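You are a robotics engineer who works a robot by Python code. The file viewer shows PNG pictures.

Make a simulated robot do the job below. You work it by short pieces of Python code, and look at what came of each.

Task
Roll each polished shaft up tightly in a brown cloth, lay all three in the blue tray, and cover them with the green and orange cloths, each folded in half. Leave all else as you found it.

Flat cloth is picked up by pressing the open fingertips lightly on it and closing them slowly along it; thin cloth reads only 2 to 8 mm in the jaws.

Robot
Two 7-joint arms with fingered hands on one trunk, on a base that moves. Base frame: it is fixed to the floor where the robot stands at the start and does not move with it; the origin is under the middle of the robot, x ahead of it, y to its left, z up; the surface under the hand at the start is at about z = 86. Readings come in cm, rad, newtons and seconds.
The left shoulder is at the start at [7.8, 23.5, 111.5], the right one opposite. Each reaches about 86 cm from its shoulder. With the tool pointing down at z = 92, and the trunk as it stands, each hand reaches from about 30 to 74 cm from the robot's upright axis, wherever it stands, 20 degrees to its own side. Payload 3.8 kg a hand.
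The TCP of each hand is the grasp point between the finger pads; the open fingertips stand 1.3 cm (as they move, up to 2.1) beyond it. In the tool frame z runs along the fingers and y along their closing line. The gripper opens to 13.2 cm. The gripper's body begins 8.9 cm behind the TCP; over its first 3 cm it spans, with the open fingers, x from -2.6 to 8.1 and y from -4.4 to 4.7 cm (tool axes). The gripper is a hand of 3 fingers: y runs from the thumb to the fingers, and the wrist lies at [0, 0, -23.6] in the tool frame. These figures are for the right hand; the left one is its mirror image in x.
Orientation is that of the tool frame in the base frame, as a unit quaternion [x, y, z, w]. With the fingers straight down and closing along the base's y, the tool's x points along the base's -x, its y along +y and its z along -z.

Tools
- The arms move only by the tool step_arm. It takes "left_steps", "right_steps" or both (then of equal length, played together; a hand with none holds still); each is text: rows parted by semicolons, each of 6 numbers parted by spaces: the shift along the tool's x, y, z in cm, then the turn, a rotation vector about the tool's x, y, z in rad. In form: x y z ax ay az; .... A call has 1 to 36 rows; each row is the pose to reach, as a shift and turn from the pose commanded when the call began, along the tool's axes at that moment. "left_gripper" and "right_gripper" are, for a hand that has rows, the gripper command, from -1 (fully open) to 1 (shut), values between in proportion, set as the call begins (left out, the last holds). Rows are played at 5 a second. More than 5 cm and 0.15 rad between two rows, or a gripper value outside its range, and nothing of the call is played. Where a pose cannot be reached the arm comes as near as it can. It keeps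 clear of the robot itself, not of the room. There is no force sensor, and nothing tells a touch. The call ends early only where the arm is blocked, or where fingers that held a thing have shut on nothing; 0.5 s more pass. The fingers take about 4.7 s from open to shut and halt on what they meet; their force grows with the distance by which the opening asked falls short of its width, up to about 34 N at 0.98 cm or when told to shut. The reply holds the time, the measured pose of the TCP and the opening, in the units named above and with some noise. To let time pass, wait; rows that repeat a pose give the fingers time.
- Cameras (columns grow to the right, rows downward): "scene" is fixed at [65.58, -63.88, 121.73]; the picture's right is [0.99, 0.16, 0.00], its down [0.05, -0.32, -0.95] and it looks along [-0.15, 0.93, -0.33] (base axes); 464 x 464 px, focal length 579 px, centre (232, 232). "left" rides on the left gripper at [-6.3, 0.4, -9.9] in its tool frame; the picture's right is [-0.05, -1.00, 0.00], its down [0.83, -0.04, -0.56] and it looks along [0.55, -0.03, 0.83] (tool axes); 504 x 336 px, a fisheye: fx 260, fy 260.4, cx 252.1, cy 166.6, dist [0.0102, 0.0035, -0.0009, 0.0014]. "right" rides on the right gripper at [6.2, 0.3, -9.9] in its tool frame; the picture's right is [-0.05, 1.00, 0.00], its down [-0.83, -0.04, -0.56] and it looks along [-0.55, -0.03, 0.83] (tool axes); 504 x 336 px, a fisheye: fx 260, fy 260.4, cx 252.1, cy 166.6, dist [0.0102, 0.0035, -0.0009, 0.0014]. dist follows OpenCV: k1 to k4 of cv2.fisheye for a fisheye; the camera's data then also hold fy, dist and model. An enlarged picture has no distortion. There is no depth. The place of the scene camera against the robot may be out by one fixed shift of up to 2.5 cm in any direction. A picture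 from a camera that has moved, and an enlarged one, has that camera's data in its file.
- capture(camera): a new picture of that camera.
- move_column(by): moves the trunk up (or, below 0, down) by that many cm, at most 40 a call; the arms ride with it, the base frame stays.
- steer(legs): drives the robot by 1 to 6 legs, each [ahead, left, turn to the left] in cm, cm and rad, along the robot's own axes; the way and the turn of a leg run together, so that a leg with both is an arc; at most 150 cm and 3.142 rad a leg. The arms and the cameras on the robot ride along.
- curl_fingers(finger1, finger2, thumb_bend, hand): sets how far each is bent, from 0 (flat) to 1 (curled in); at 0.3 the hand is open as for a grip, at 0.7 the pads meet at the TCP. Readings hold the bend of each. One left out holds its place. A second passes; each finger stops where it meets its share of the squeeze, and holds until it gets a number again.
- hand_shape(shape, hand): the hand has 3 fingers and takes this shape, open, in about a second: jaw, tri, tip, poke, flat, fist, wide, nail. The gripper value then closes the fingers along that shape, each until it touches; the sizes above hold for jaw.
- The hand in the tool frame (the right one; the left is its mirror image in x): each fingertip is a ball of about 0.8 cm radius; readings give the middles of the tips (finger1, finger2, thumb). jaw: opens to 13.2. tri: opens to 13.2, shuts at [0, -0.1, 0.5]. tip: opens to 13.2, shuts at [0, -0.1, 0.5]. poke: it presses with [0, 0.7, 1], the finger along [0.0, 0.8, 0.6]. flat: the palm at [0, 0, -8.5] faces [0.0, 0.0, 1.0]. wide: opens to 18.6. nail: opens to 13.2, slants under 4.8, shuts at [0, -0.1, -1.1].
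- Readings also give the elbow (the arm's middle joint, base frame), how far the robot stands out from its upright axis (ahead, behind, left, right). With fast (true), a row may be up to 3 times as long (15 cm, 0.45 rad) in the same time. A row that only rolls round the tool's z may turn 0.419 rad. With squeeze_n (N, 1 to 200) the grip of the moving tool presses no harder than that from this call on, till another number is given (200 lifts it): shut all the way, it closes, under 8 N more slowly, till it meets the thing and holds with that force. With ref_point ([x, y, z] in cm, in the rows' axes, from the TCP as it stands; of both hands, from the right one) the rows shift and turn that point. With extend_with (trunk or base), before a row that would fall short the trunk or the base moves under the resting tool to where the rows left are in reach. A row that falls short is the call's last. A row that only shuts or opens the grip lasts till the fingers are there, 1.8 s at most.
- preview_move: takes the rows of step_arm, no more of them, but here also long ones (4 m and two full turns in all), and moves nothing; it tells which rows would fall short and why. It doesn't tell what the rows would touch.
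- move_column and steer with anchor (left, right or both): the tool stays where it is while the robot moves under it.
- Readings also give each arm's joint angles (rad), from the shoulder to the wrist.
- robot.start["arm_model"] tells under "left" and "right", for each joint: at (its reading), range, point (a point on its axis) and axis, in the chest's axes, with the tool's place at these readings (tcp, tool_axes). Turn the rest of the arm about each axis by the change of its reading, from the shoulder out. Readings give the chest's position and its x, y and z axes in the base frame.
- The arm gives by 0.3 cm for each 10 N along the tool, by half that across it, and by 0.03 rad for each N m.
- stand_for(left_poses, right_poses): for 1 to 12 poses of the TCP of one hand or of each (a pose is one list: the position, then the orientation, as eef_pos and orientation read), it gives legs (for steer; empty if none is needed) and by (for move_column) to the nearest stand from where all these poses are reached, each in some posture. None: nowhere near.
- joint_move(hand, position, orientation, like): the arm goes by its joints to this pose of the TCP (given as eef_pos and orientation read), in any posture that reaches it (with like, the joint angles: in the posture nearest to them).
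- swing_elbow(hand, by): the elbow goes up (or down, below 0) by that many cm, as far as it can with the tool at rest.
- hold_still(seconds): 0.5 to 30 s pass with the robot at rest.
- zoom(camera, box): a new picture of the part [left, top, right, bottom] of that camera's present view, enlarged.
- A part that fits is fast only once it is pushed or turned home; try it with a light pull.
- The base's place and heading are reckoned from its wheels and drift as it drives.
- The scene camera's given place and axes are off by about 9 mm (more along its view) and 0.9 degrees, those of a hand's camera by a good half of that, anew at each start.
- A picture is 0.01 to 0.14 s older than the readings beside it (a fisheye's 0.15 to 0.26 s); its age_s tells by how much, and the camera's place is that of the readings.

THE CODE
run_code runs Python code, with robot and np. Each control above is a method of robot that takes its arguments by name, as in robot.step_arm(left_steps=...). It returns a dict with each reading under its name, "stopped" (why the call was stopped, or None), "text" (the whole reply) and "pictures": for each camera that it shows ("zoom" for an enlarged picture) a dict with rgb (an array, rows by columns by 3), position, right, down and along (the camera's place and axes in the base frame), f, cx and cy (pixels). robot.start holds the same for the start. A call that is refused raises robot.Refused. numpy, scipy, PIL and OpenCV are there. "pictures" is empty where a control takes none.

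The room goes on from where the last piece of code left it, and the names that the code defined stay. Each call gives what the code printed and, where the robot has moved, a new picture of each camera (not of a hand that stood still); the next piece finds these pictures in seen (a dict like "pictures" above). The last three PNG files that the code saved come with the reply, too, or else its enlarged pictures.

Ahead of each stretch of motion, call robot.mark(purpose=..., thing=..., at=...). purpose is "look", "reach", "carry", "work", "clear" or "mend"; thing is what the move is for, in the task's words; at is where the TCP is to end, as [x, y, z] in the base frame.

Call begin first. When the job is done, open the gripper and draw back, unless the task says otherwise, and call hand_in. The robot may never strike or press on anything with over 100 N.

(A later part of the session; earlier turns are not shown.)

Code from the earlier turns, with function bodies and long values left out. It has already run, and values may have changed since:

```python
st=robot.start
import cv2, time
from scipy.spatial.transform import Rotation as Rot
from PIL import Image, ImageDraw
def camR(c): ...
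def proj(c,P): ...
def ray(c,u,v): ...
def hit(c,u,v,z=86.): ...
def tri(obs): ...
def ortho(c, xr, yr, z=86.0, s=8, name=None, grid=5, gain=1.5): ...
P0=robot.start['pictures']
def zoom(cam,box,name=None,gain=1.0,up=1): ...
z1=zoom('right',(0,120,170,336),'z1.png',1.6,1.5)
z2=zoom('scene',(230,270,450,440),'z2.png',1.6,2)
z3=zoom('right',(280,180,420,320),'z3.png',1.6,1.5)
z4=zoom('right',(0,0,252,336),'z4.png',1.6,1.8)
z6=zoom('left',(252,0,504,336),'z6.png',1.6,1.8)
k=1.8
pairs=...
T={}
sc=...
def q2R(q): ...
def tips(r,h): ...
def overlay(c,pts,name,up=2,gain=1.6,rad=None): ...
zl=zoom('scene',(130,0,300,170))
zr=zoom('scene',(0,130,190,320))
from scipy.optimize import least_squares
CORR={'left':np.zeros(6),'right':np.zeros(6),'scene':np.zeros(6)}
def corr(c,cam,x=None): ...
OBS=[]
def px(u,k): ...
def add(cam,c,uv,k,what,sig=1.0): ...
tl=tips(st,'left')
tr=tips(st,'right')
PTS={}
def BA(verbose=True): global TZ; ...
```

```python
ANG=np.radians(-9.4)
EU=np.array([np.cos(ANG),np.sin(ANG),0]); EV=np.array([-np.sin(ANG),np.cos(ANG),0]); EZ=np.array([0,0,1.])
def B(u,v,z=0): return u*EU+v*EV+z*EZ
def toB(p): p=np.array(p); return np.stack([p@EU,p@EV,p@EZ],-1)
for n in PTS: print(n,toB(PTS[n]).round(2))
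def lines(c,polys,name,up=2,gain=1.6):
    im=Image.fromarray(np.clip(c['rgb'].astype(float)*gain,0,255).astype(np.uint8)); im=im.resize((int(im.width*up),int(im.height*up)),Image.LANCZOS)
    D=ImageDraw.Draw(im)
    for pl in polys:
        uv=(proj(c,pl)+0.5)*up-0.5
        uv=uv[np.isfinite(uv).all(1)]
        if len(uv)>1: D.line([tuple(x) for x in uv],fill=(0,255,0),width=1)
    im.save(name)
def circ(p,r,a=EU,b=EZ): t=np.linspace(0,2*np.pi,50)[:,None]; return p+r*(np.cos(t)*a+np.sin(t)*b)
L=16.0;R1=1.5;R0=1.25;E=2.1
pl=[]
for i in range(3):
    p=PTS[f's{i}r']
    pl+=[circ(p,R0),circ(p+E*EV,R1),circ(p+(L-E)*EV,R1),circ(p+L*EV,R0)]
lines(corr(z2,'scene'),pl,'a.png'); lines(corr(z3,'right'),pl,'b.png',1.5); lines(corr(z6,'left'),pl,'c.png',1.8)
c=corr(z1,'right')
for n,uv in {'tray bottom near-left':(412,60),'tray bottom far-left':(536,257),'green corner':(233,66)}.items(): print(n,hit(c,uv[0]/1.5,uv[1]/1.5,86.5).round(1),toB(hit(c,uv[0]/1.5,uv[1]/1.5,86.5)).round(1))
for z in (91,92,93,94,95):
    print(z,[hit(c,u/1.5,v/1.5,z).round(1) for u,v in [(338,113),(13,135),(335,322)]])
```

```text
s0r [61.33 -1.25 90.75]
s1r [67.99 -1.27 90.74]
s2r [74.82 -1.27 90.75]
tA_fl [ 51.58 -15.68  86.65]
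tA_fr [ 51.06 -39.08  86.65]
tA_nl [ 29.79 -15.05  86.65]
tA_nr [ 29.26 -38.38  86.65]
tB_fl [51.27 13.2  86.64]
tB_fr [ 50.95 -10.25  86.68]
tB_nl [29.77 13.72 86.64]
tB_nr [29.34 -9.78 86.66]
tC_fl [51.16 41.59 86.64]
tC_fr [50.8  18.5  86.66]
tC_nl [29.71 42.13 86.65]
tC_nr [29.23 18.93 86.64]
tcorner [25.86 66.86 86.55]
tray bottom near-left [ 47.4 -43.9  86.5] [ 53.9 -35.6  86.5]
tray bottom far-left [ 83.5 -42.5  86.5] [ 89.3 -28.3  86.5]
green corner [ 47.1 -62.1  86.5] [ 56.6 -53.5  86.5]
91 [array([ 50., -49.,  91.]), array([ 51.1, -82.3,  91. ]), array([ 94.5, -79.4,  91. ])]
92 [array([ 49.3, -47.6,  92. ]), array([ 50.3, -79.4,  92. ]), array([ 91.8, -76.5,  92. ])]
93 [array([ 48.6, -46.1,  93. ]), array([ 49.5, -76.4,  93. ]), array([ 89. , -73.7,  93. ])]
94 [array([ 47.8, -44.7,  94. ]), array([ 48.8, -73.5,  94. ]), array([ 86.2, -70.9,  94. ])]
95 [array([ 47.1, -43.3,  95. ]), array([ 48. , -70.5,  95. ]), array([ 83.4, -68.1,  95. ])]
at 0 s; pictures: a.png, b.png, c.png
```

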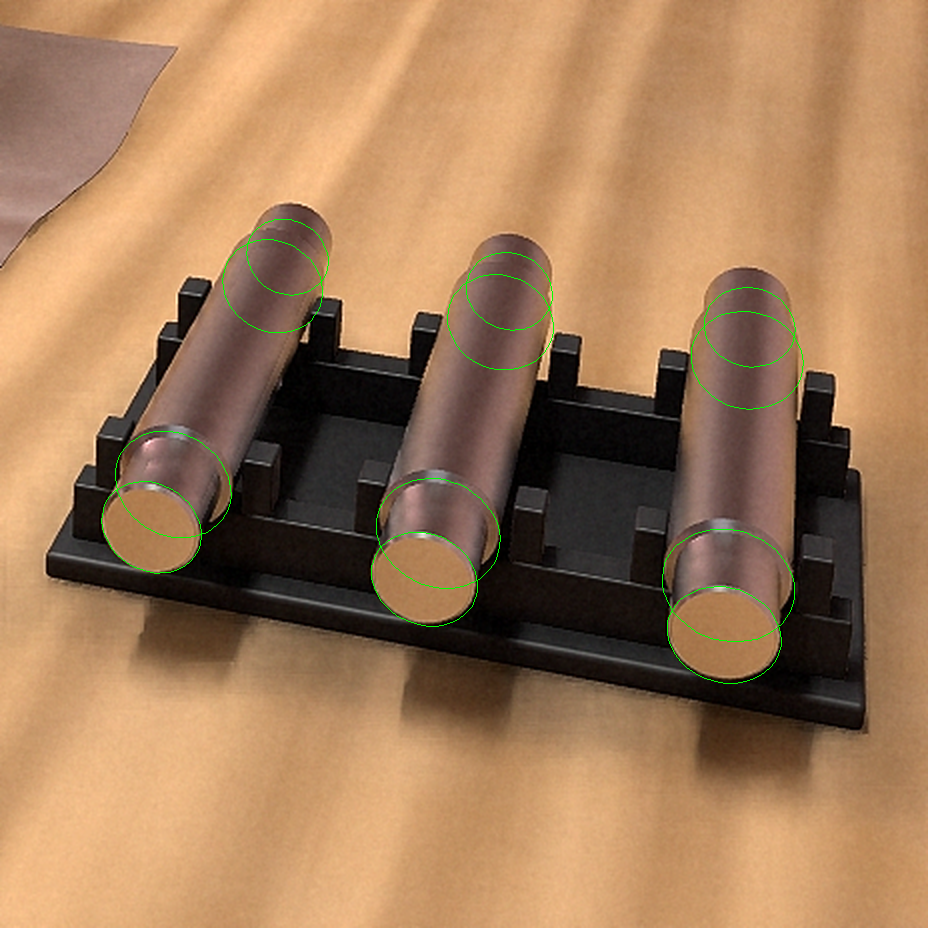

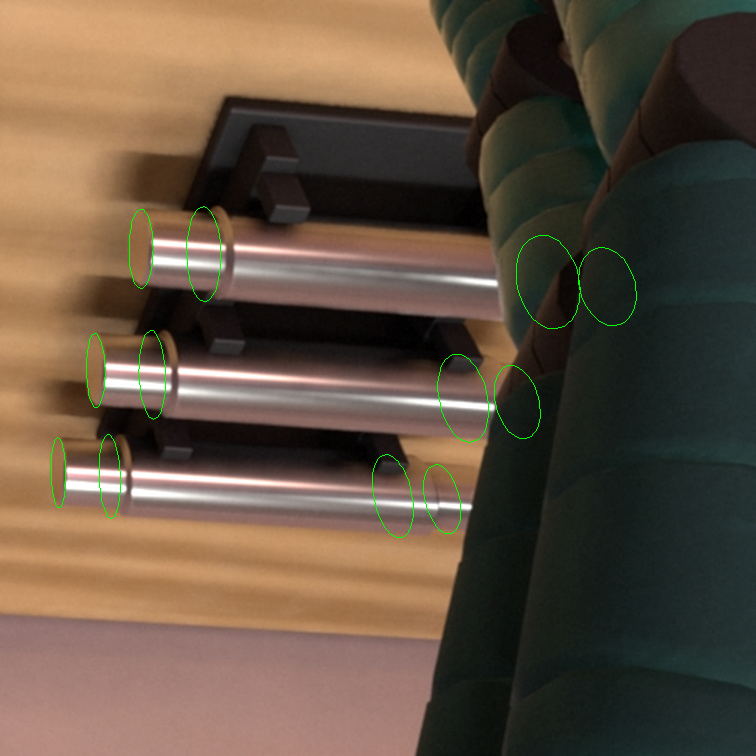

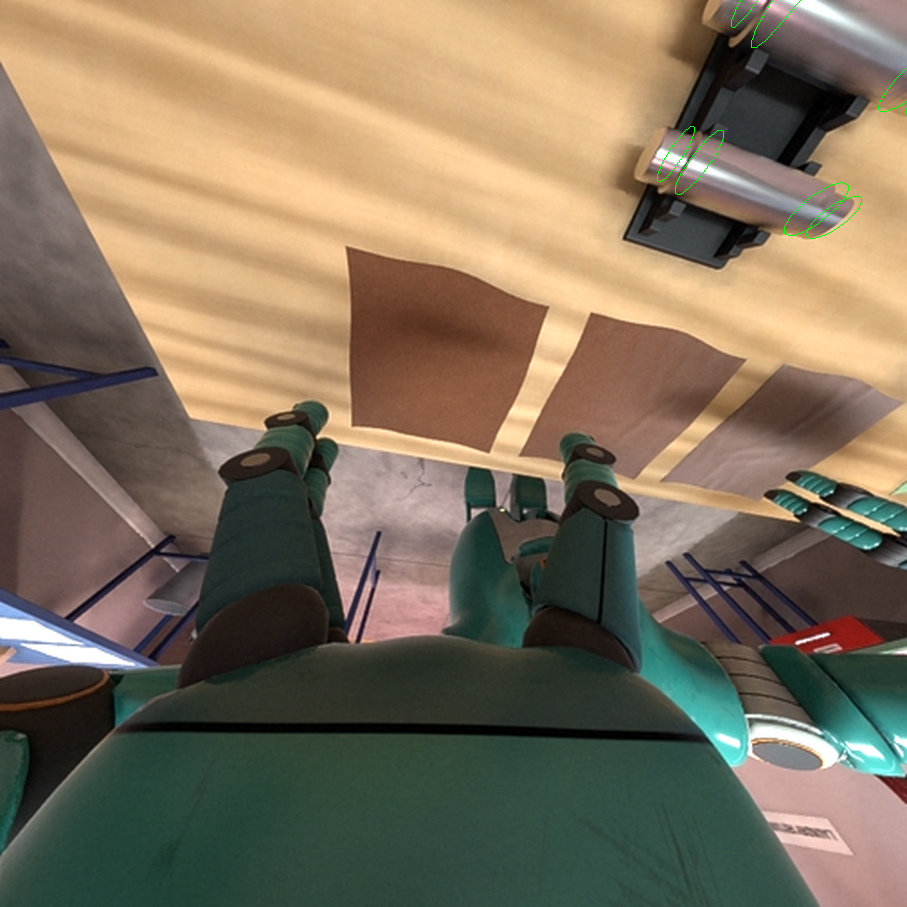

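```python
a=zoom('scene',(60,290,230,460),'a.png',2.0,2)
b=zoom('scene',(85,285,145,345),'b.png',2.0,2)
print([m for m in dir(robot) if not m.startswith('_')])
def Rtool(yaw=np.pi/2,tilt=0.,lean=0.):
    # yaw about vertical from the start orientation, in the bench frame; tilt>0: fingers point away from robot; lean>0: fingers point to the left
    R0=np.diag([-1.,1,-1])
    return Rot.from_rotvec(lean*EU).as_matrix()@Rot.from_rotvec(-tilt*EV).as_matrix()@Rot.from_rotvec((yaw+ANG)*EZ).as_matrix()@R0
print(Rtool(tilt=0.3).round(2))
def quat(R): return Rot.from_matrix(R).as_quat()
def pose(p,R): return [float(x) for x in p]+[float(x) for x in quat(R)]
CMD={h:(np.array(st[h+'_eef_pos']),q2R(st[h+'_orientation'])) for h in('left','right')}
def rows(h,poses,base=None):
    p0,R0=CMD[h] if base is None else base
    return '; '.join(' '.join(f'{x:.4f}' for x in np.concatenate([R0.T@(p-p0),Rot.from_matrix(R0.T@R).as_rotvec()])) for p,R in poses)
for h in('left','right'):
  for yaw in (np.pi/2,-np.pi/2):
    r=robot.preview_move(**{h+'_steps':rows(h,[(B(55,7.5,100),Rtool(yaw)),(B(61.3,7.5,90.7),Rtool(yaw)),(B(38,1.7,88),Rtool(yaw)),(B(31,1.7,88),Rtool(yaw)),(B(42,1.7,91),Rtool(yaw,-0.7))])})
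    print(h,yaw,r['text'])
```

```text
['Refused', 'start']
[[-0.16 -0.94  0.29]
 [-0.99  0.16 -0.05]
 [-0.   -0.3  -0.96]]
left 1.5707963267948966 every row is in reach
left fingertips at the last pose, as now bent (base frame): [[36.0, -3.0, 95.4], [35.6, -5.4, 95.4], [47.1, -6.1, 85.9]]
left -1.5707963267948966 every row is in reach
left fingertips at the last pose, as now bent (base frame): [[46.7, -7.2, 85.9], [47.1, -4.9, 85.9], [35.8, -4.2, 95.6]]
right 1.5707963267948966 every row is in reach
right fingertips at the last pose, as now bent (base frame): [[35.6, -5.4, 95.4], [36.0, -3.0, 95.4], [47.1, -6.1, 85.9]]
right -1.5707963267948966 every row is in reach
right fingertips at the last pose, as now bent (base frame): [[47.2, -4.9, 85.8], [46.8, -7.2, 85.8], [35.8, -4.2, 95.5]]
at 0 s; pictures: scene, a.png, b.png
```

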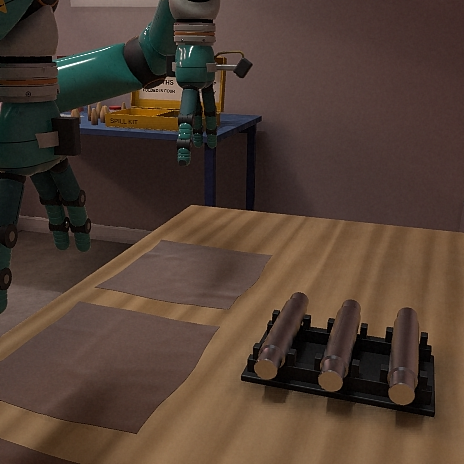

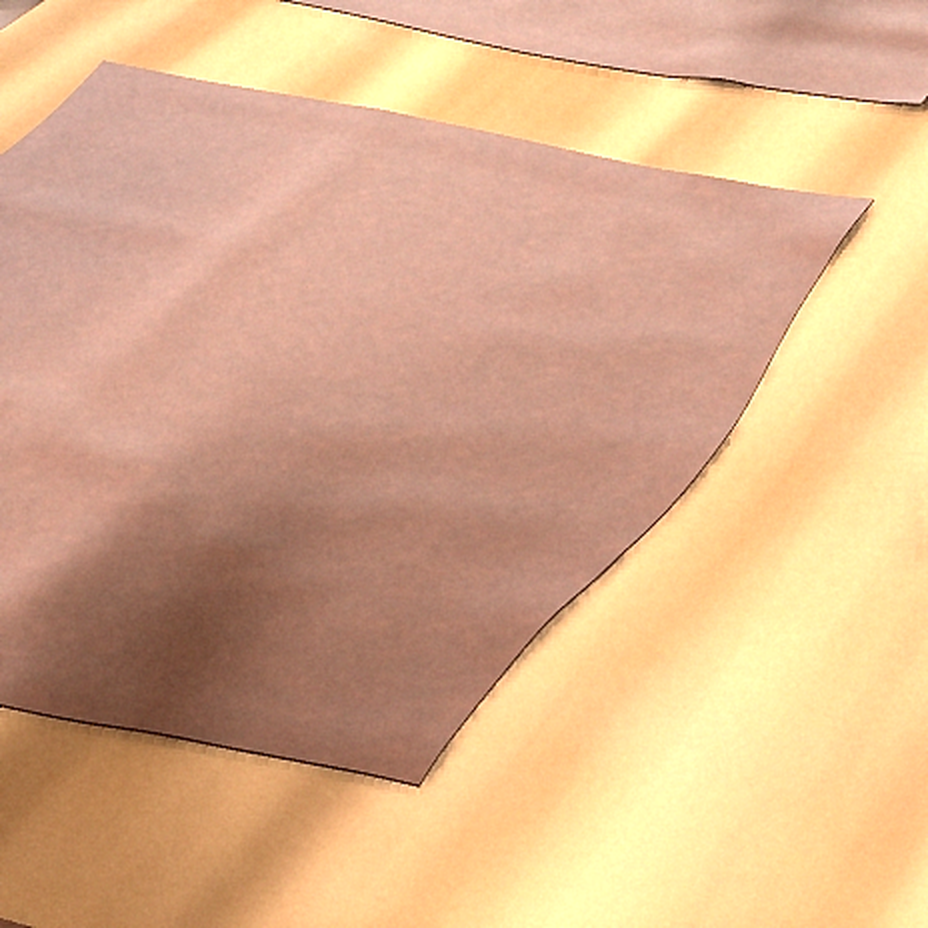

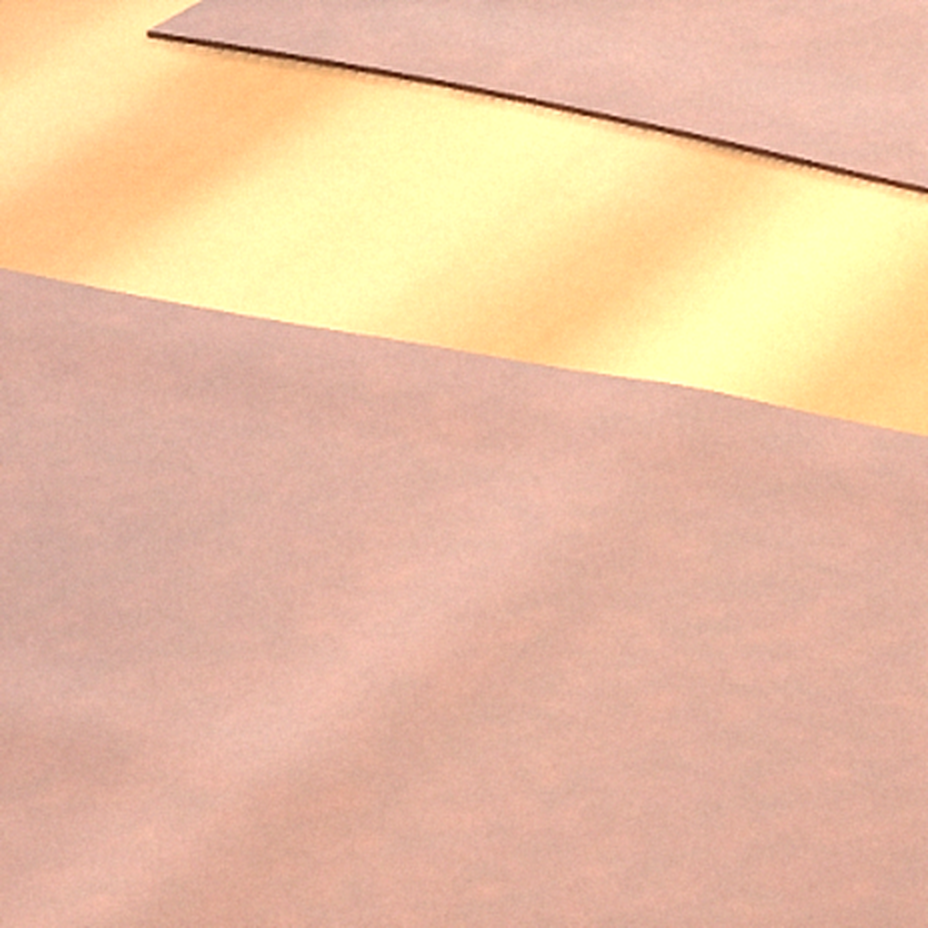

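```python
from scipy.spatial.transform import Slerp
from scipy.interpolate import CubicSpline, PchipInterpolator
LAST=dict(st)
def gv(w): return float(np.clip(1-w/6.6,-1,1))
def meas(h,r=None):
    r=LAST if r is None else r
    return np.array(r[h+'_eef_pos']),q2R(r[h+'_orientation'])
def sync(*hs):
    for h in hs or('left','right'): CMD[h]=meas(h)
def path(h,wps,n=None,v=3.0,w=0.115,ease=0.5,start=None):
    """smooth path from the commanded pose through waypoints [(p,R),...]"""
    p0,R0=CMD[h] if start is None else start
    ps=np.array([p0]+[np.array(p,float) for p,R in wps]); Rs=Rot.from_matrix([R0]+[R for p,R in wps])
    d=np.maximum(np.linalg.norm(np.diff(ps,axis=0),axis=1)/v,(Rs[:-1].inv()*Rs[1:]).magnitude()/w); d=np.maximum(d,0.05)
    s=np.concatenate([[0],np.cumsum(d)])
    if n is None: n=max(2,int(np.ceil(s[-1]*1.05)))
    f=PchipInterpolator(s,ps); sl=Slerp(s,Rs)
    t=np.arange(1,n+1)/n; t=(1-ease)*t+ease*(3*t*t-2*t**3)
    return [(f(x),sl(min(x,s[-1])).as_matrix()) for x in t*s[-1]]
def report(r,hs=('left','right')):
    if r.get('stopped'): print('STOPPED:',r['stopped'])
    for h in hs:
        p,R=meas(h,r); e=p-CMD[h][0]
        print(f"t={r['t']} {h}: B{toB(p).round(2)} err{toB(e).round(2)} rot{Rot.from_matrix(R@CMD[h][1].T).as_rotvec().round(3)} w={r[h+'_grip_width']} tips={r[h+'_fingertips']}")
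def step(left=None,right=None,lg=None,rg=None,quiet=False,**kw):
    global LAST
    n=max(len(left or []),len(right or []))
    a={}
    P={'left':left,'right':right}
    for h,g in(('left',lg),('right',rg)):
        if P[h] is None and g is not None: P[h]=[CMD[h]]
        if P[h] is not None:
            P[h]=list(P[h]); P[h]+=[P[h][-1]]*(max(n,1)-len(P[h]))
            a[h+'_steps']=rows(h,P[h])
            if g is not None: a[h+'_gripper']=g
    r=robot.step_arm(**a,**kw)
    for h in P:
        if P[h] is not None: CMD[h]=P[h][-1]
    LAST=r
    if not quiet or r.get('stopped'): report(r,[h for h in P if P[h] is not None])
    if r.get('stopped'): print(r['text']); raise RuntimeError('stopped')
    return r
def prev(left=None,right=None):
    a={}
    n=max(len(left or []),len(right or []))
    for h,P in(('left',left),('right',right)):
        if P is not None: a[h+'_steps']=rows(h,list(P)+[P[-1]]*(n-len(P)))
    t=robot.preview_move(**a)['text']; print('\n'.join(l for l in t.split('\n') if 'fingertips at' not in l)); return t
def mark(purpose,thing,at): robot.mark(purpose=purpose,thing=thing,at=[round(float(x),1) for x in at])
SV=7.5
Rd=Rtool()
pth=path('right',[(B(61.3,SV,98.5),Rd)],n=16)
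prev(right=pth)
mark('reach','polished shaft',B(61.3,SV,91.5))
r=step(right=pth,rg=gv(5.0))
print(r['text']); print(r['pictures'].keys())
```

```text
every row is in reach
t=3.6 right: B[61.3   7.57 98.47] err[-0.    0.07 -0.03] rot[-0.001  0.002  0.001] w=5.0 tips=[[1.18, 3.23, 0.5], [-1.25, 3.13, 0.46], [0.05, -3.37, 0.35]]
t: 3.6
left_eef_pos: [45.99, 21.28, 107.05]
left_orientation: [0.003, 1.0, 0.0, 0.004]
left_grip_width: 13.19
left_shape: jaw
left_bend: [0.3, 0.3, 0.3]
left_fingertips: [[-1.23, 7.4, 0.53], [1.2, 7.37, 0.55], [-0.02, -7.51, 0.35]]
left_joint angles: [1.916, 1.241, -0.883, 1.824, -1.267, 1.96, -0.461]
left_elbow: [31.4, 44.5, 118.49]
right_eef_pos: [61.71, -2.54, 98.47]
right_orientation: [-0.647, 0.762, 0.0, -0.001]
right_grip_width: 5.0
right_shape: jaw
right_bend: [0.55, 0.55, 0.55]
right_fingertips: [[1.18, 3.23, 0.5], [-1.25, 3.13, 0.46], [0.05, -3.37, 0.35]]
right_joint angles: [2.072, 0.497, -1.171, 0.867, 1.578, -1.766, -2.15]
right_elbow: [39.79, -22.01, 116.41]
right joints allow a turn about the tool's z of: [5.061, -0.698]
trunk travel left (down, up): [-40.6, 7.6]
robot x, y, heading: [-0.09, 0.05, 0.004]
stands out: [69.0, 28.0, 52.0, 31.0]
chest position: [3.17, 0.01, 110.64]
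chest axes: [[0.9196, -0.0001, -0.3927], [0.0, 1.0, -0.0001], [0.3927, 0.0001, 0.9196]]
dict_keys([])
at 4 s; pictures: scene, right
```

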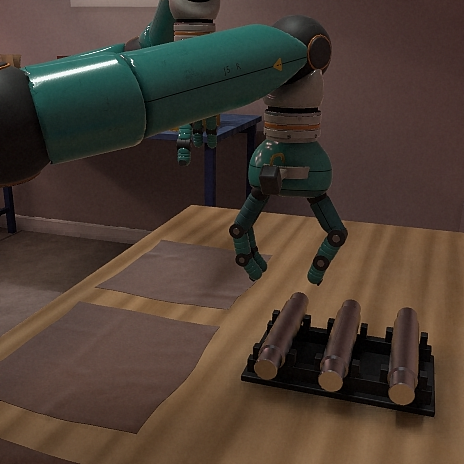

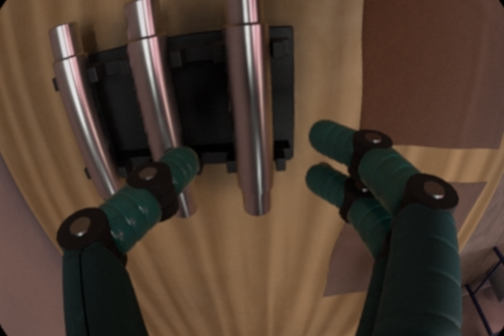

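```python
def shaftlines(pc,ax=EV,L=17.6,R1=1.47,R0=1.2,E=2.55):
    a=np.cross(ax,EZ); a/=np.linalg.norm(a); b=np.cross(a,ax)
    return [circ(pc-L/2*ax,R0,a,b),circ(pc-(L/2-E)*ax,R1,a,b),circ(pc+(L/2-E)*ax,R1,a,b),circ(pc+L/2*ax,R0,a,b)]
ball=lambda c,p,r=0.8: circ(p,r,*(lambda d:(np.cross(d,c['down'])/np.linalg.norm(np.cross(d,c['down'])),np.cross(d,np.cross(d,c['down']))/np.linalg.norm(np.cross(d,c['down']))))((p-c['position'])/np.linalg.norm(p-c['position'])))
pl=sum([shaftlines(PTS[f's{i}r']+8.8*EV) for i in range(3)],[])
za=zoom('scene',(215,140,375,300)); c=corr(za,'scene'); lines(c,pl+[ball(c,p) for p in tips(LAST,'right')],'a.png',2,2.2)
zb=zoom('right',(120,0,400,280)); c=corr(zb,'right'); lines(c,pl+[ball(c,p) for p in tips(LAST,'right')],'b.png',2,2.0)
sr=robot.capture(camera='right')['pictures']['right']; c=corr(sr,'right'); lines(c,pl+[ball(c,p) for p in tips(LAST,'right')]+[np.array([PTS[n]-0.3*EU,PTS[n]+0.3*EU,PTS[n],PTS[n]-0.3*EV,PTS[n]+0.3*EV]) for n in PTS if n[0]=='t'],'c.png',2,2.0)
```

```text
at 4 s; pictures: a.png, b.png, c.png
```

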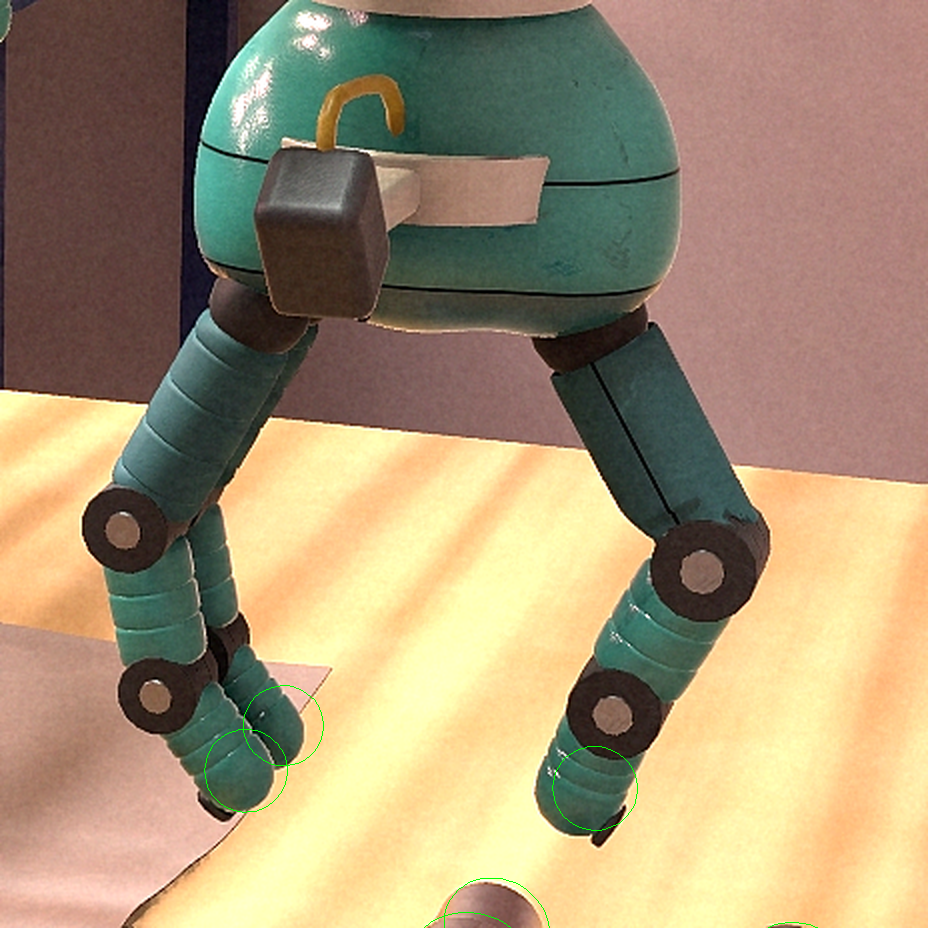

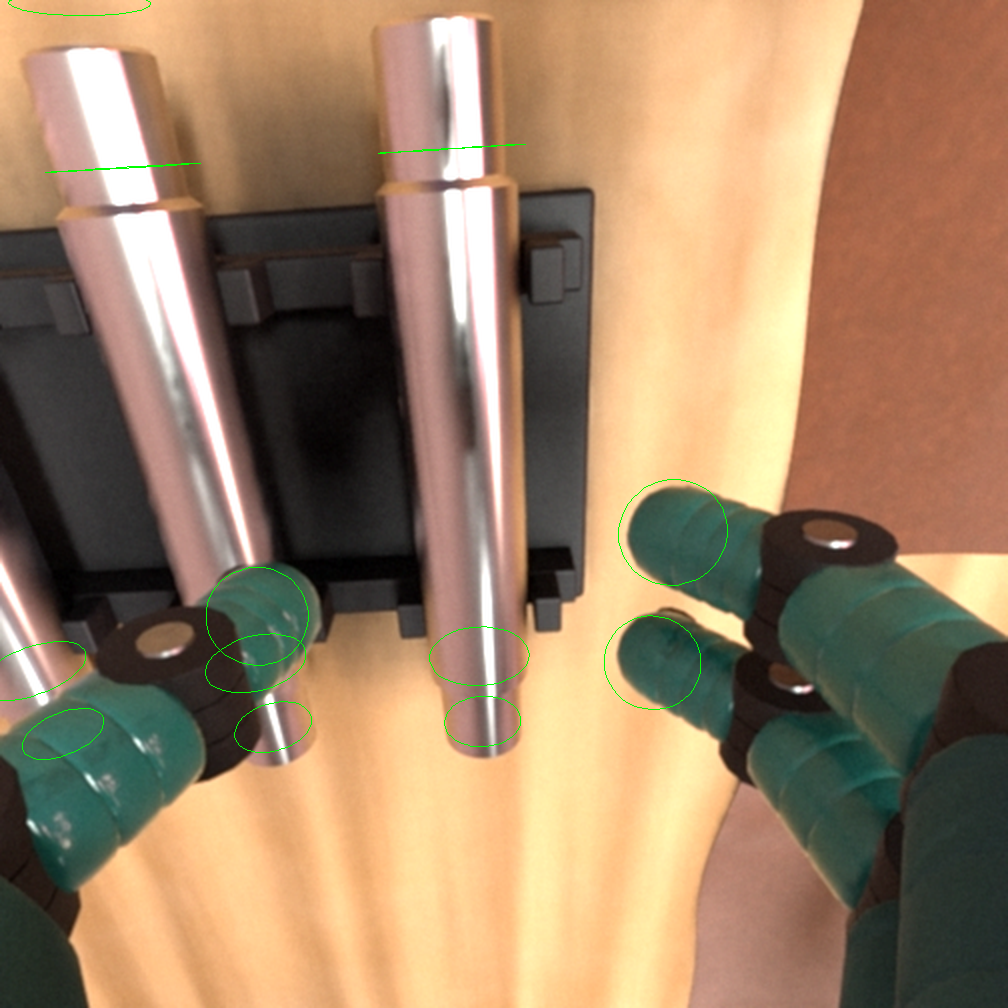

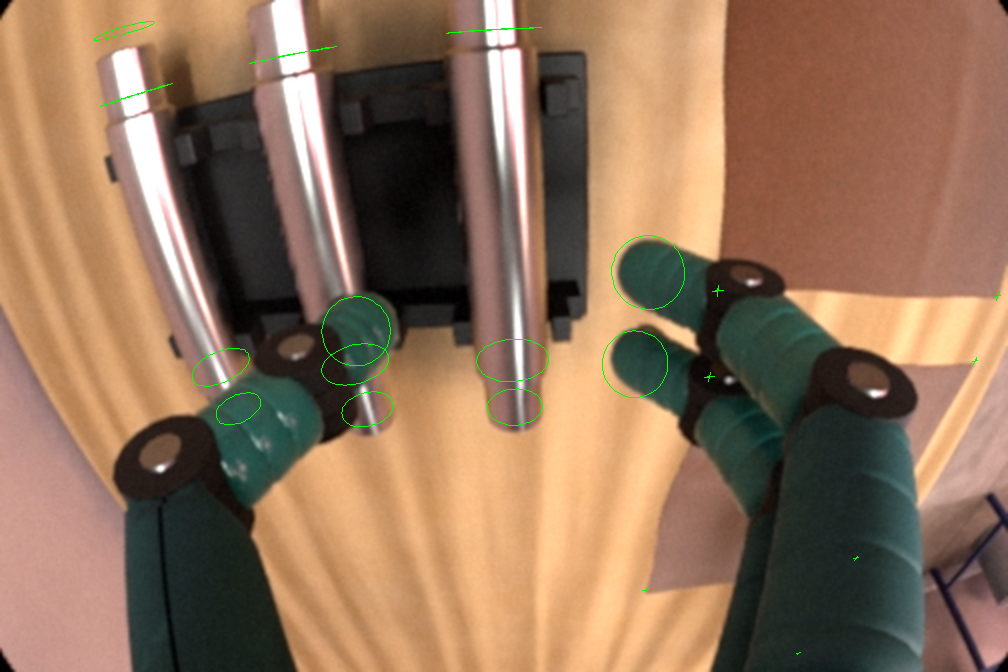

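```python
tr=tips(LAST,'right')
for uv,p in zip([(676,536),(661,655),(267,615)],tr): add('right',zb,uv,2,p,3)
for uv,p in zip([(236,775),(270,732),(577,795)],tr): add('scene',za,uv,2,p,5)
for n,uv in {'B_nl':(997,297),'C_nr':(975,363),'C_fl':(645,592)}.items(): add('right',sr,uv,2,'t'+n,0.7)
add('right',zb,(433,33),2,'s0r',4); add('right',zb,(86,62),2,'s1r',4); add('right',sr,(122,55),2,'s2r',2)
add('right',zb,(482,733),2,'s0l',2); add('scene',z2,(291,240),2,'s0l',1.5)
add('right',zb,(276,741),2,'s1l',2); add('scene',z2,(510,273),2,'s1l',1.5)
BA()
for n in PTS: print(n,toB(PTS[n]).round(2))
def intool(c,u,v,h,x):
    p,R=meas(h); o=R.T@(c['position']-p); d=R.T@ray(c,u,v); return o+d*(x-o[0])/d[0]
c=corr(za,'scene')
for n,uv,x in [('f PIP',(124,530),2.2),('f DIP',(154,694),2.1),('f tip',(236,775),1.2),('f base',(262,305),1.2),('t PIP',(702,571),1.2),('t DIP',(613,713),1.0),('t tip',(577,795),0),('t base',(585,320),0)]:
    print(n,intool(c,uv[0]/2,uv[1]/2,'right',x).round(2))
```

```text
cost 40.78178790126982 TZ 86.44376403880952
left [ 0.27   0.072 -0.224  0.014 -0.003  0.005]
right [ 0.134 -0.25   0.435 -0.005  0.007  0.013]
scene [-0.609 -1.779 -0.53  -0.006 -0.006  0.013]
s0l [63.25  7.14 90.15]
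s0r [ 60.61 -10.95  90.49]
s1l [70.04  6.08 90.15]
s1r [ 67.32 -11.96  90.43]
s2r [ 74.21 -13.06  90.45]
tA_fl [ 48.44 -23.87  86.55]
tA_fr [ 44.24 -46.95  86.54]
tA_nl [ 26.93 -19.86  86.55]
tA_nr [ 22.77 -42.86  86.54]
tB_fl [52.79  4.73 86.53]
tB_fr [ 48.7  -18.45  86.54]
tB_nl [31.41  8.64 86.54]
tB_nr [ 27.31 -14.59  86.55]
tC_fl [57.12 33.02 86.54]
tC_fr [53.15 10.05 86.55]
tC_nl [35.94 36.86 86.54]
tC_nr [31.69 13.91 86.54]
tcorner [36.05 62.12 86.44]
res scene [ 47.26857729  28.66247427 106.53003431] [0.5 1.6]
res scene [ 44.83867878  28.64705396 106.49059472] [0.  1.6]
res scene [ 45.96774006  13.76000678 106.69999096] [-0.4  2.1]
res left [ 44.83867878  28.64705396 106.49059472] [ 1.9 -0. ]
res right tC_fr [-5.2  0.1]
res scene tC_fl [-2.  -0.8]
res right [58.82342043 -0.79958921 98.01214774] [-1.5  1.6]
res right s0r [ 0.4 -3.1]
res right s1r [-0.6 -3.2]
res right s2r [ 0.  -2.9]
s0r [61.58 -0.9  90.49]
s1r [68.37 -0.81 90.43]
s2r [75.35 -0.77 90.45]
tA_fl [ 51.68 -15.64  86.55]
tA_fr [ 51.32 -39.1   86.54]
tA_nl [ 29.82 -15.2   86.55]
tA_nr [ 29.47 -38.57  86.54]
tB_fl [51.31 13.29 86.53]
tB_fr [ 51.06 -10.25  86.54]
tB_nl [29.58 13.65 86.54]
tB_nr [29.32 -9.93 86.55]
tC_fl [50.96 41.9  86.54]
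tC_fr [50.79 18.59 86.55]
tC_nl [29.44 42.24 86.54]
tC_nr [28.99 18.89 86.54]
tcorner [25.42 67.17 86.44]
s0l [61.23 17.37 90.15]
s1l [68.1  17.44 90.15]
f PIP [ 2.2   5.24 -4.63]
f DIP [ 2.1   4.6  -1.32]
f tip [1.2  3.15 0.51]
f base [ 1.2   2.93 -9.03]
t PIP [ 1.2  -5.6  -4.83]
t DIP [ 1.   -4.12 -1.74]
t tip [ 0.   -3.38  0.44]
t base [ 0.   -2.94 -9.03]
at 4 s; pictures: none, as the robot has not moved
```

```python
SV=8.2
mark('reach','polished shaft',B(61.35,SV,90.75))
step(right=path('right',[(B(61.35,SV,95),Rd),(B(61.35,SV,90.75),Rd)],n=7),rg=gv(4.5))
step(rg=1.0,squeeze_n=28)
za=zoom('scene',(215,260,375,420)); c=corr(za,'scene'); lines(c,[ball(c,p) for p in tips(LAST,'right')],'a.png',2,2.2)
```

```text
t=5.4 right: B[61.32  8.18 90.69] err[-0.03 -0.02 -0.06] rot[-0.002 -0.001 -0.002] w=4.59 tips=[[1.22, 3.14, 0.58], [-1.23, 3.06, 0.55], [0.01, -3.25, 0.33]]
t=7.5 right: B[61.39  8.2  90.62] err[ 0.04 -0.   -0.13] rot[-0.004 -0.001 -0.003] w=2.65 tips=[[1.16, 1.95, 0.48], [-1.24, 2.11, 0.51], [0.01, -1.99, 0.27]]
at 8 s; pictures: scene, right, a.png
```

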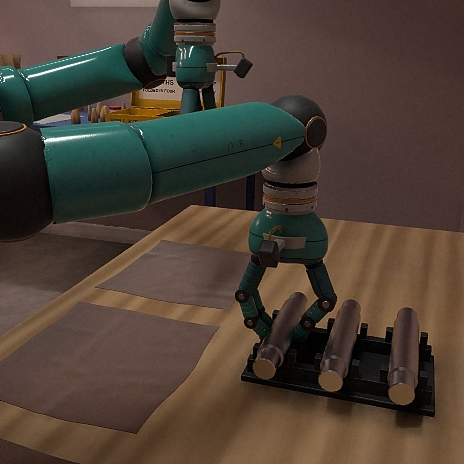

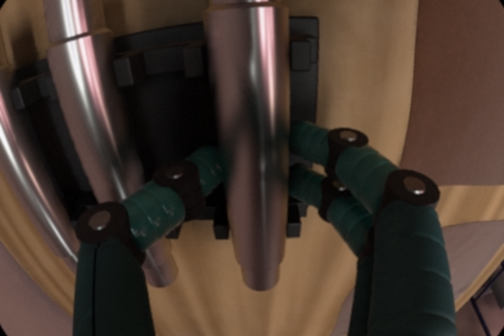

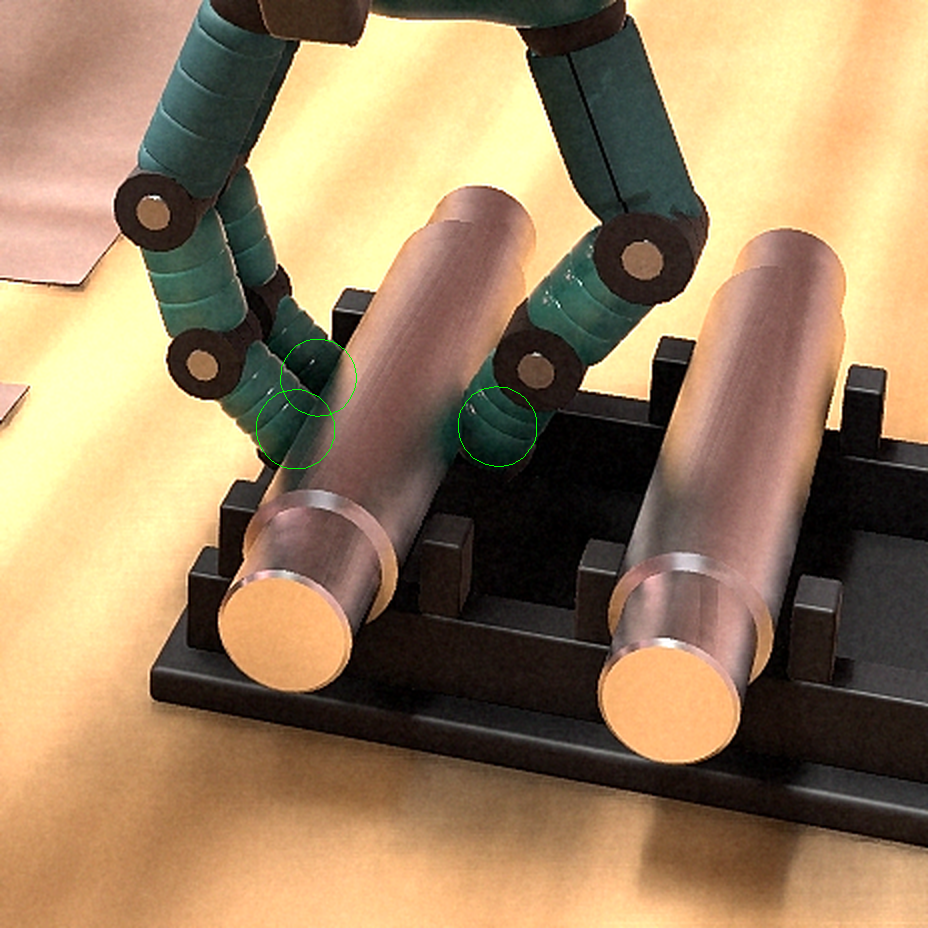

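```python
mark('carry','polished shaft',B(38.0,1.7,88.4))
pth=path('right',[(B(61.35,SV,94.0),Rd),(B(58,7.4,96),Rd),(B(42,2.5,94),Rd),(B(38.0,1.7,91.5),Rd),(B(38.0,1.7,89.6),Rd)],n=18)
step(right=pth)
def snap(cam):
    return robot.capture(camera=cam)['pictures'][cam]
def orthoB(c,ur,vr,z=86.55,s=20,name=None,grid=2,gain=1.6):
    us=np.arange(ur[1],ur[0],-1/s); vs=np.arange(vr[1],vr[0],-1/s)
    U,V=np.meshgrid(us,vs,indexing='ij')
    uv=proj(c,U.reshape(-1,1)*EU+V.reshape(-1,1)*EV+z*EZ); uv=np.nan_to_num(uv,nan=-10)
    im=cv2.remap(c['rgb'],uv[:,0].reshape(U.shape).astype(np.float32),uv[:,1].reshape(U.shape).astype(np.float32),cv2.INTER_CUBIC)
    im=np.clip(im.astype(float)*gain,0,255).astype(np.uint8)
    I=Image.fromarray(im); D=ImageDraw.Draw(I,'RGBA')
    if grid:
        for x in range(int(np.ceil(ur[0]/grid))*grid,int(ur[1])+1,grid):
            r=(ur[1]-x)*s; D.line([(0,r),(I.width,r)],fill=(255,255,255,45)); D.text((2,r-10),str(x),fill=(255,255,0,255))
        for y in range(int(np.ceil(vr[0]/grid))*grid,int(vr[1])+1,grid):
            r=(vr[1]-y)*s; D.line([(r,0),(r,I.height)],fill=(255,255,255,45)); D.text((r+2,2),str(y),fill=(0,255,255,255))
    if name: I.save(name)
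    return I
sr=snap('right')
orthoB(corr(sr,'right'),(24,56),(-16,20),name='a.png',s=24)
orthoB(corr(z4,'right'),(24,56),(-42,20),name='b.png',s=16)
za=zoom('scene',(0,260,180,440)); c=corr(za,'scene'); lines(c,[ball(c,p) for p in tips(LAST,'right')],'c.png',2,2.2)
```

```text
t=11.5 right: B[38.02  1.66 89.65] err[ 0.02 -0.04  0.05] rot[ 0.002  0.004 -0.002] w=2.63 tips=[[1.25, 2.11, 0.53], [-1.24, 2.11, 0.51], [0.01, -1.99, 0.27]]
at 12 s; pictures: scene, right, a.png, b.png, c.png
```

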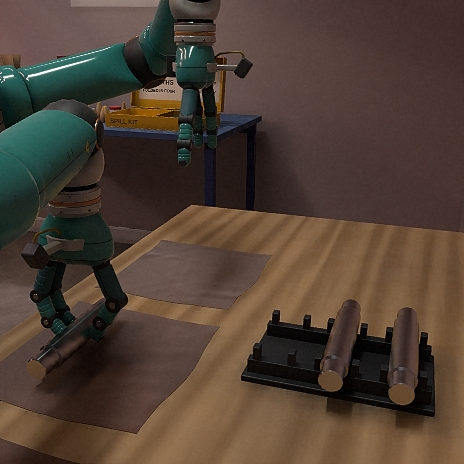

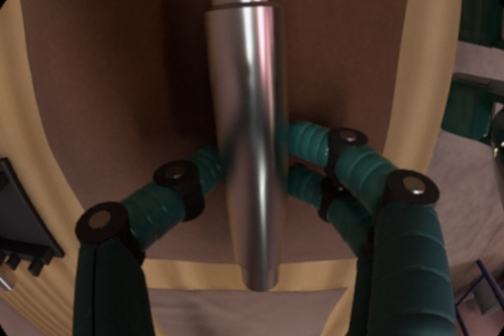

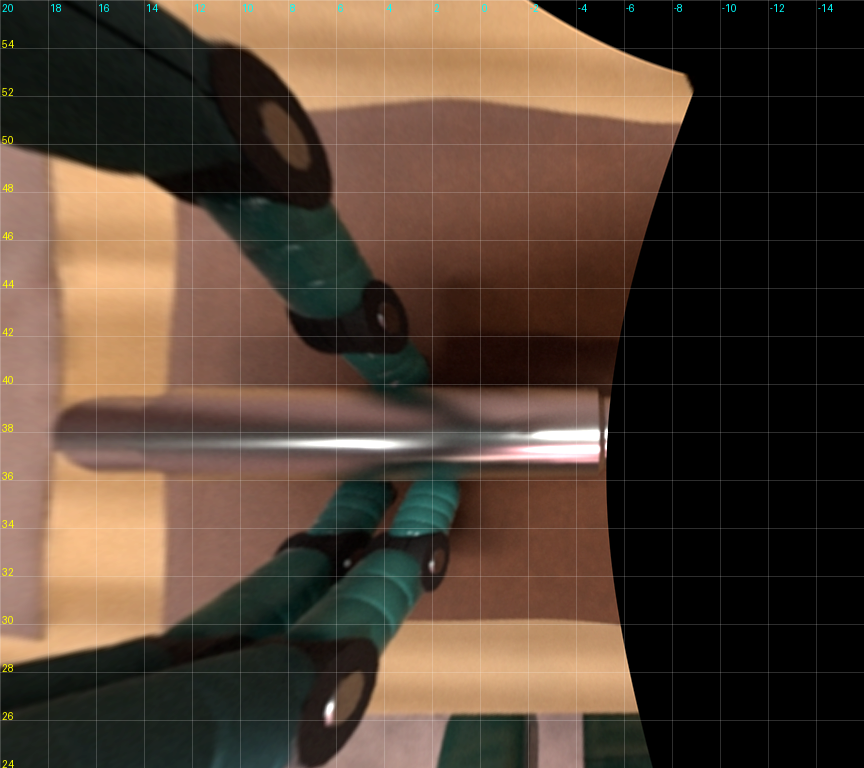

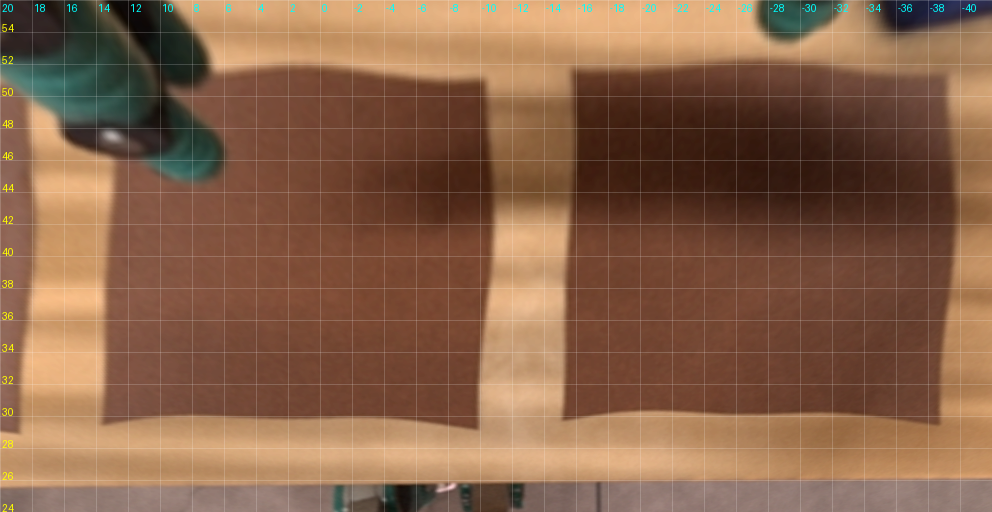

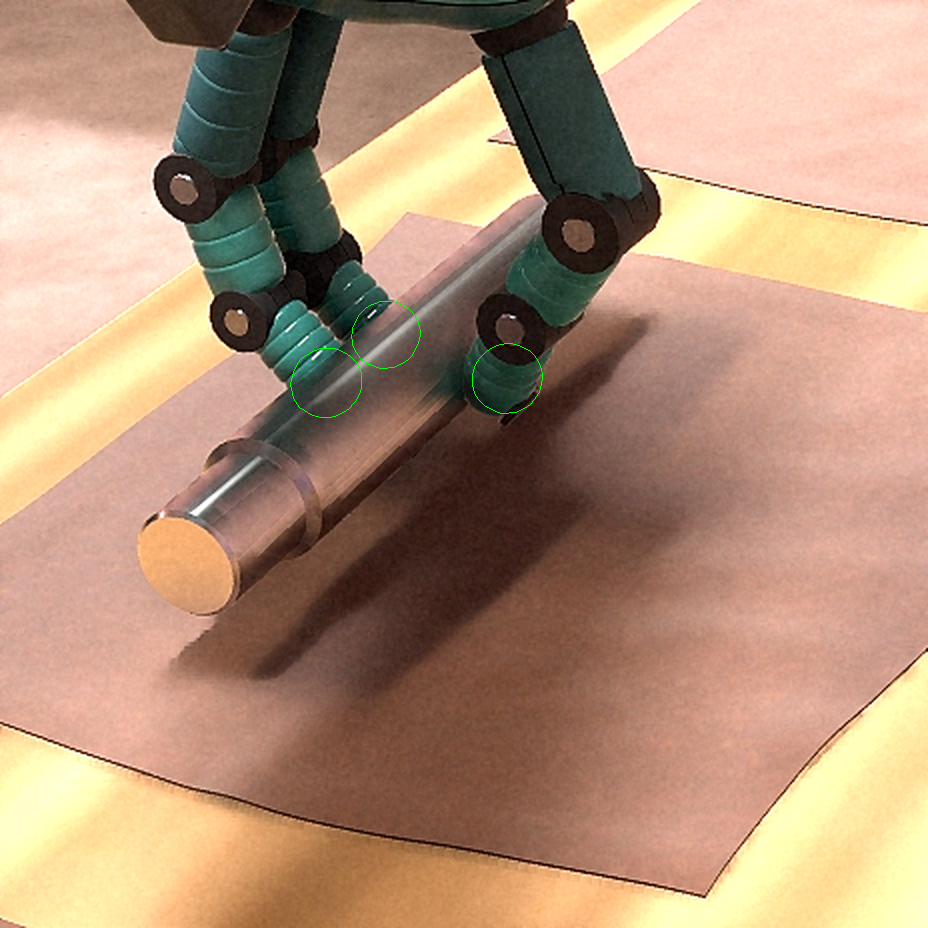

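```python
step(right=path('right',[(B(38.4,1.55,87.95),Rd)],n=6,ease=1))
za=zoom('scene',(0,290,130,420)); c=corr(za,'scene'); lines(c,[ball(c,p) for p in tips(LAST,'right')],'c.png',2,2.2)
```

```text
t=13.0 right: B[38.34  1.57 88.13] err[-0.06  0.02  0.18] rot[ 0.     0.006 -0.002] w=2.63 tips=[[1.25, 2.11, 0.53], [-1.24, 2.11, 0.51], [0.01, -1.99, 0.27]]
at 13 s; pictures: scene, right, c.png
```

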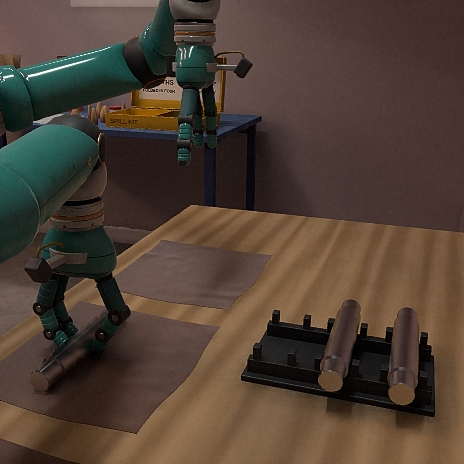

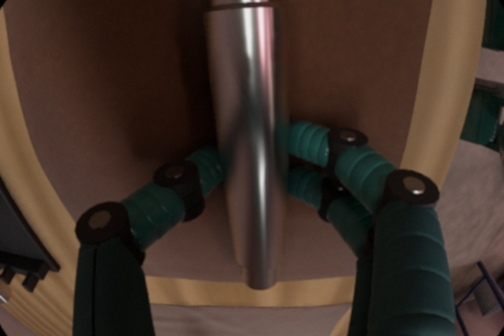

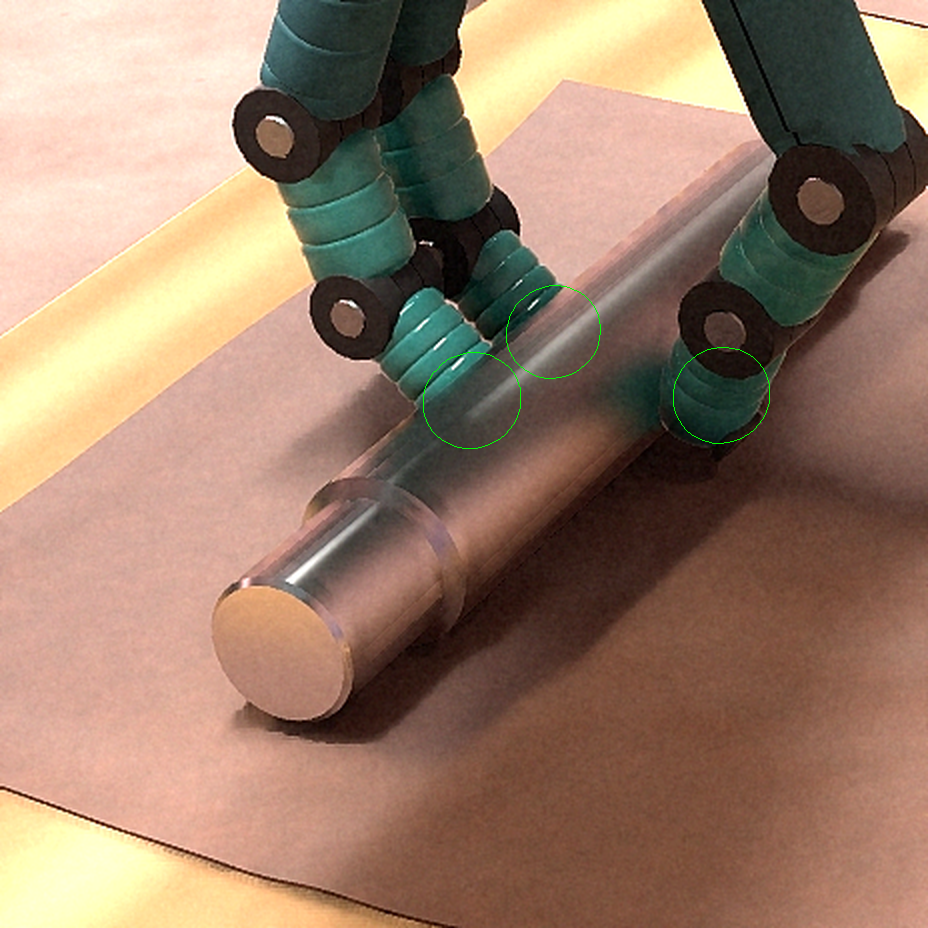

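```python
mark('clear','polished shaft',B(38.4,1.55,92))
step(right=[(B(38.38,1.55,88.08),Rd)]*3,rg=gv(4.4))
step(right=path('right',[(B(38.38,1.55,91),Rd),(B(36.5,0,93.5),Rd),(B(33,-4,94.5),Rd)],n=7))
mark('reach','brown cloth',B(32,8.5,87.7))
r=robot.hand_shape(shape='tip',hand='left'); LAST=r
print(r['text'])
```

```text
t=14.2 right: B[38.35  1.58 88.11] err[-0.03  0.03  0.03] rot[ 0.     0.003 -0.002] w=4.38 tips=[[1.2, 2.92, 0.5], [-1.18, 2.92, 0.43], [-0.03, -3.06, 0.4]]
t=16.1 right: B[33.   -3.97 94.61] err[0.   0.03 0.11] rot[ 0.004  0.001 -0.002] w=4.43 tips=[[1.26, 3.0, 0.45], [-1.17, 3.0, 0.55], [-0.03, -3.06, 0.4]]
t: 17.0
left_eef_pos: [45.99, 21.27, 107.05]
left_orientation: [0.003, 1.0, 0.0, 0.004]
left_grip_width: 13.19
left_shape: tip
left_bend: [0.3, 0.3, 0.3]
left_fingertips: [[-1.23, 7.4, 0.53], [1.2, 7.37, 0.55], [-0.02, -7.51, 0.35]]
left_joint angles: [1.915, 1.241, -0.883, 1.826, -1.267, 1.958, -0.461]
left_elbow: [31.4, 44.5, 118.49]
right_eef_pos: [31.87, -9.34, 94.6]
right_orientation: [-0.646, 0.763, 0.002, 0.0]
right_grip_width: 4.43
right_shape: jaw
right_bend: [0.57, 0.57, 0.56]
right_fingertips: [[1.26, 3.0, 0.45], [-1.17, 3.0, 0.55], [-0.03, -3.06, 0.4]]
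right_joint angles: [1.845, 0.99, -1.031, 2.374, 1.789, -1.684, -1.162]
right_elbow: [36.2, -38.7, 114.2]
trunk travel left (down, up): [-40.6, 7.6]
robot x, y, heading: [-0.09, 0.05, 0.004]
stands out: [55.0, 28.0, 52.0, 45.0]
chest position: [3.16, -0.0, 110.67]
chest axes: [[0.9199, 0.0, -0.3921], [0.0, 1.0, 0.0], [0.3921, 0.0, 0.9199]]
at 17 s; pictures: scene, right
```

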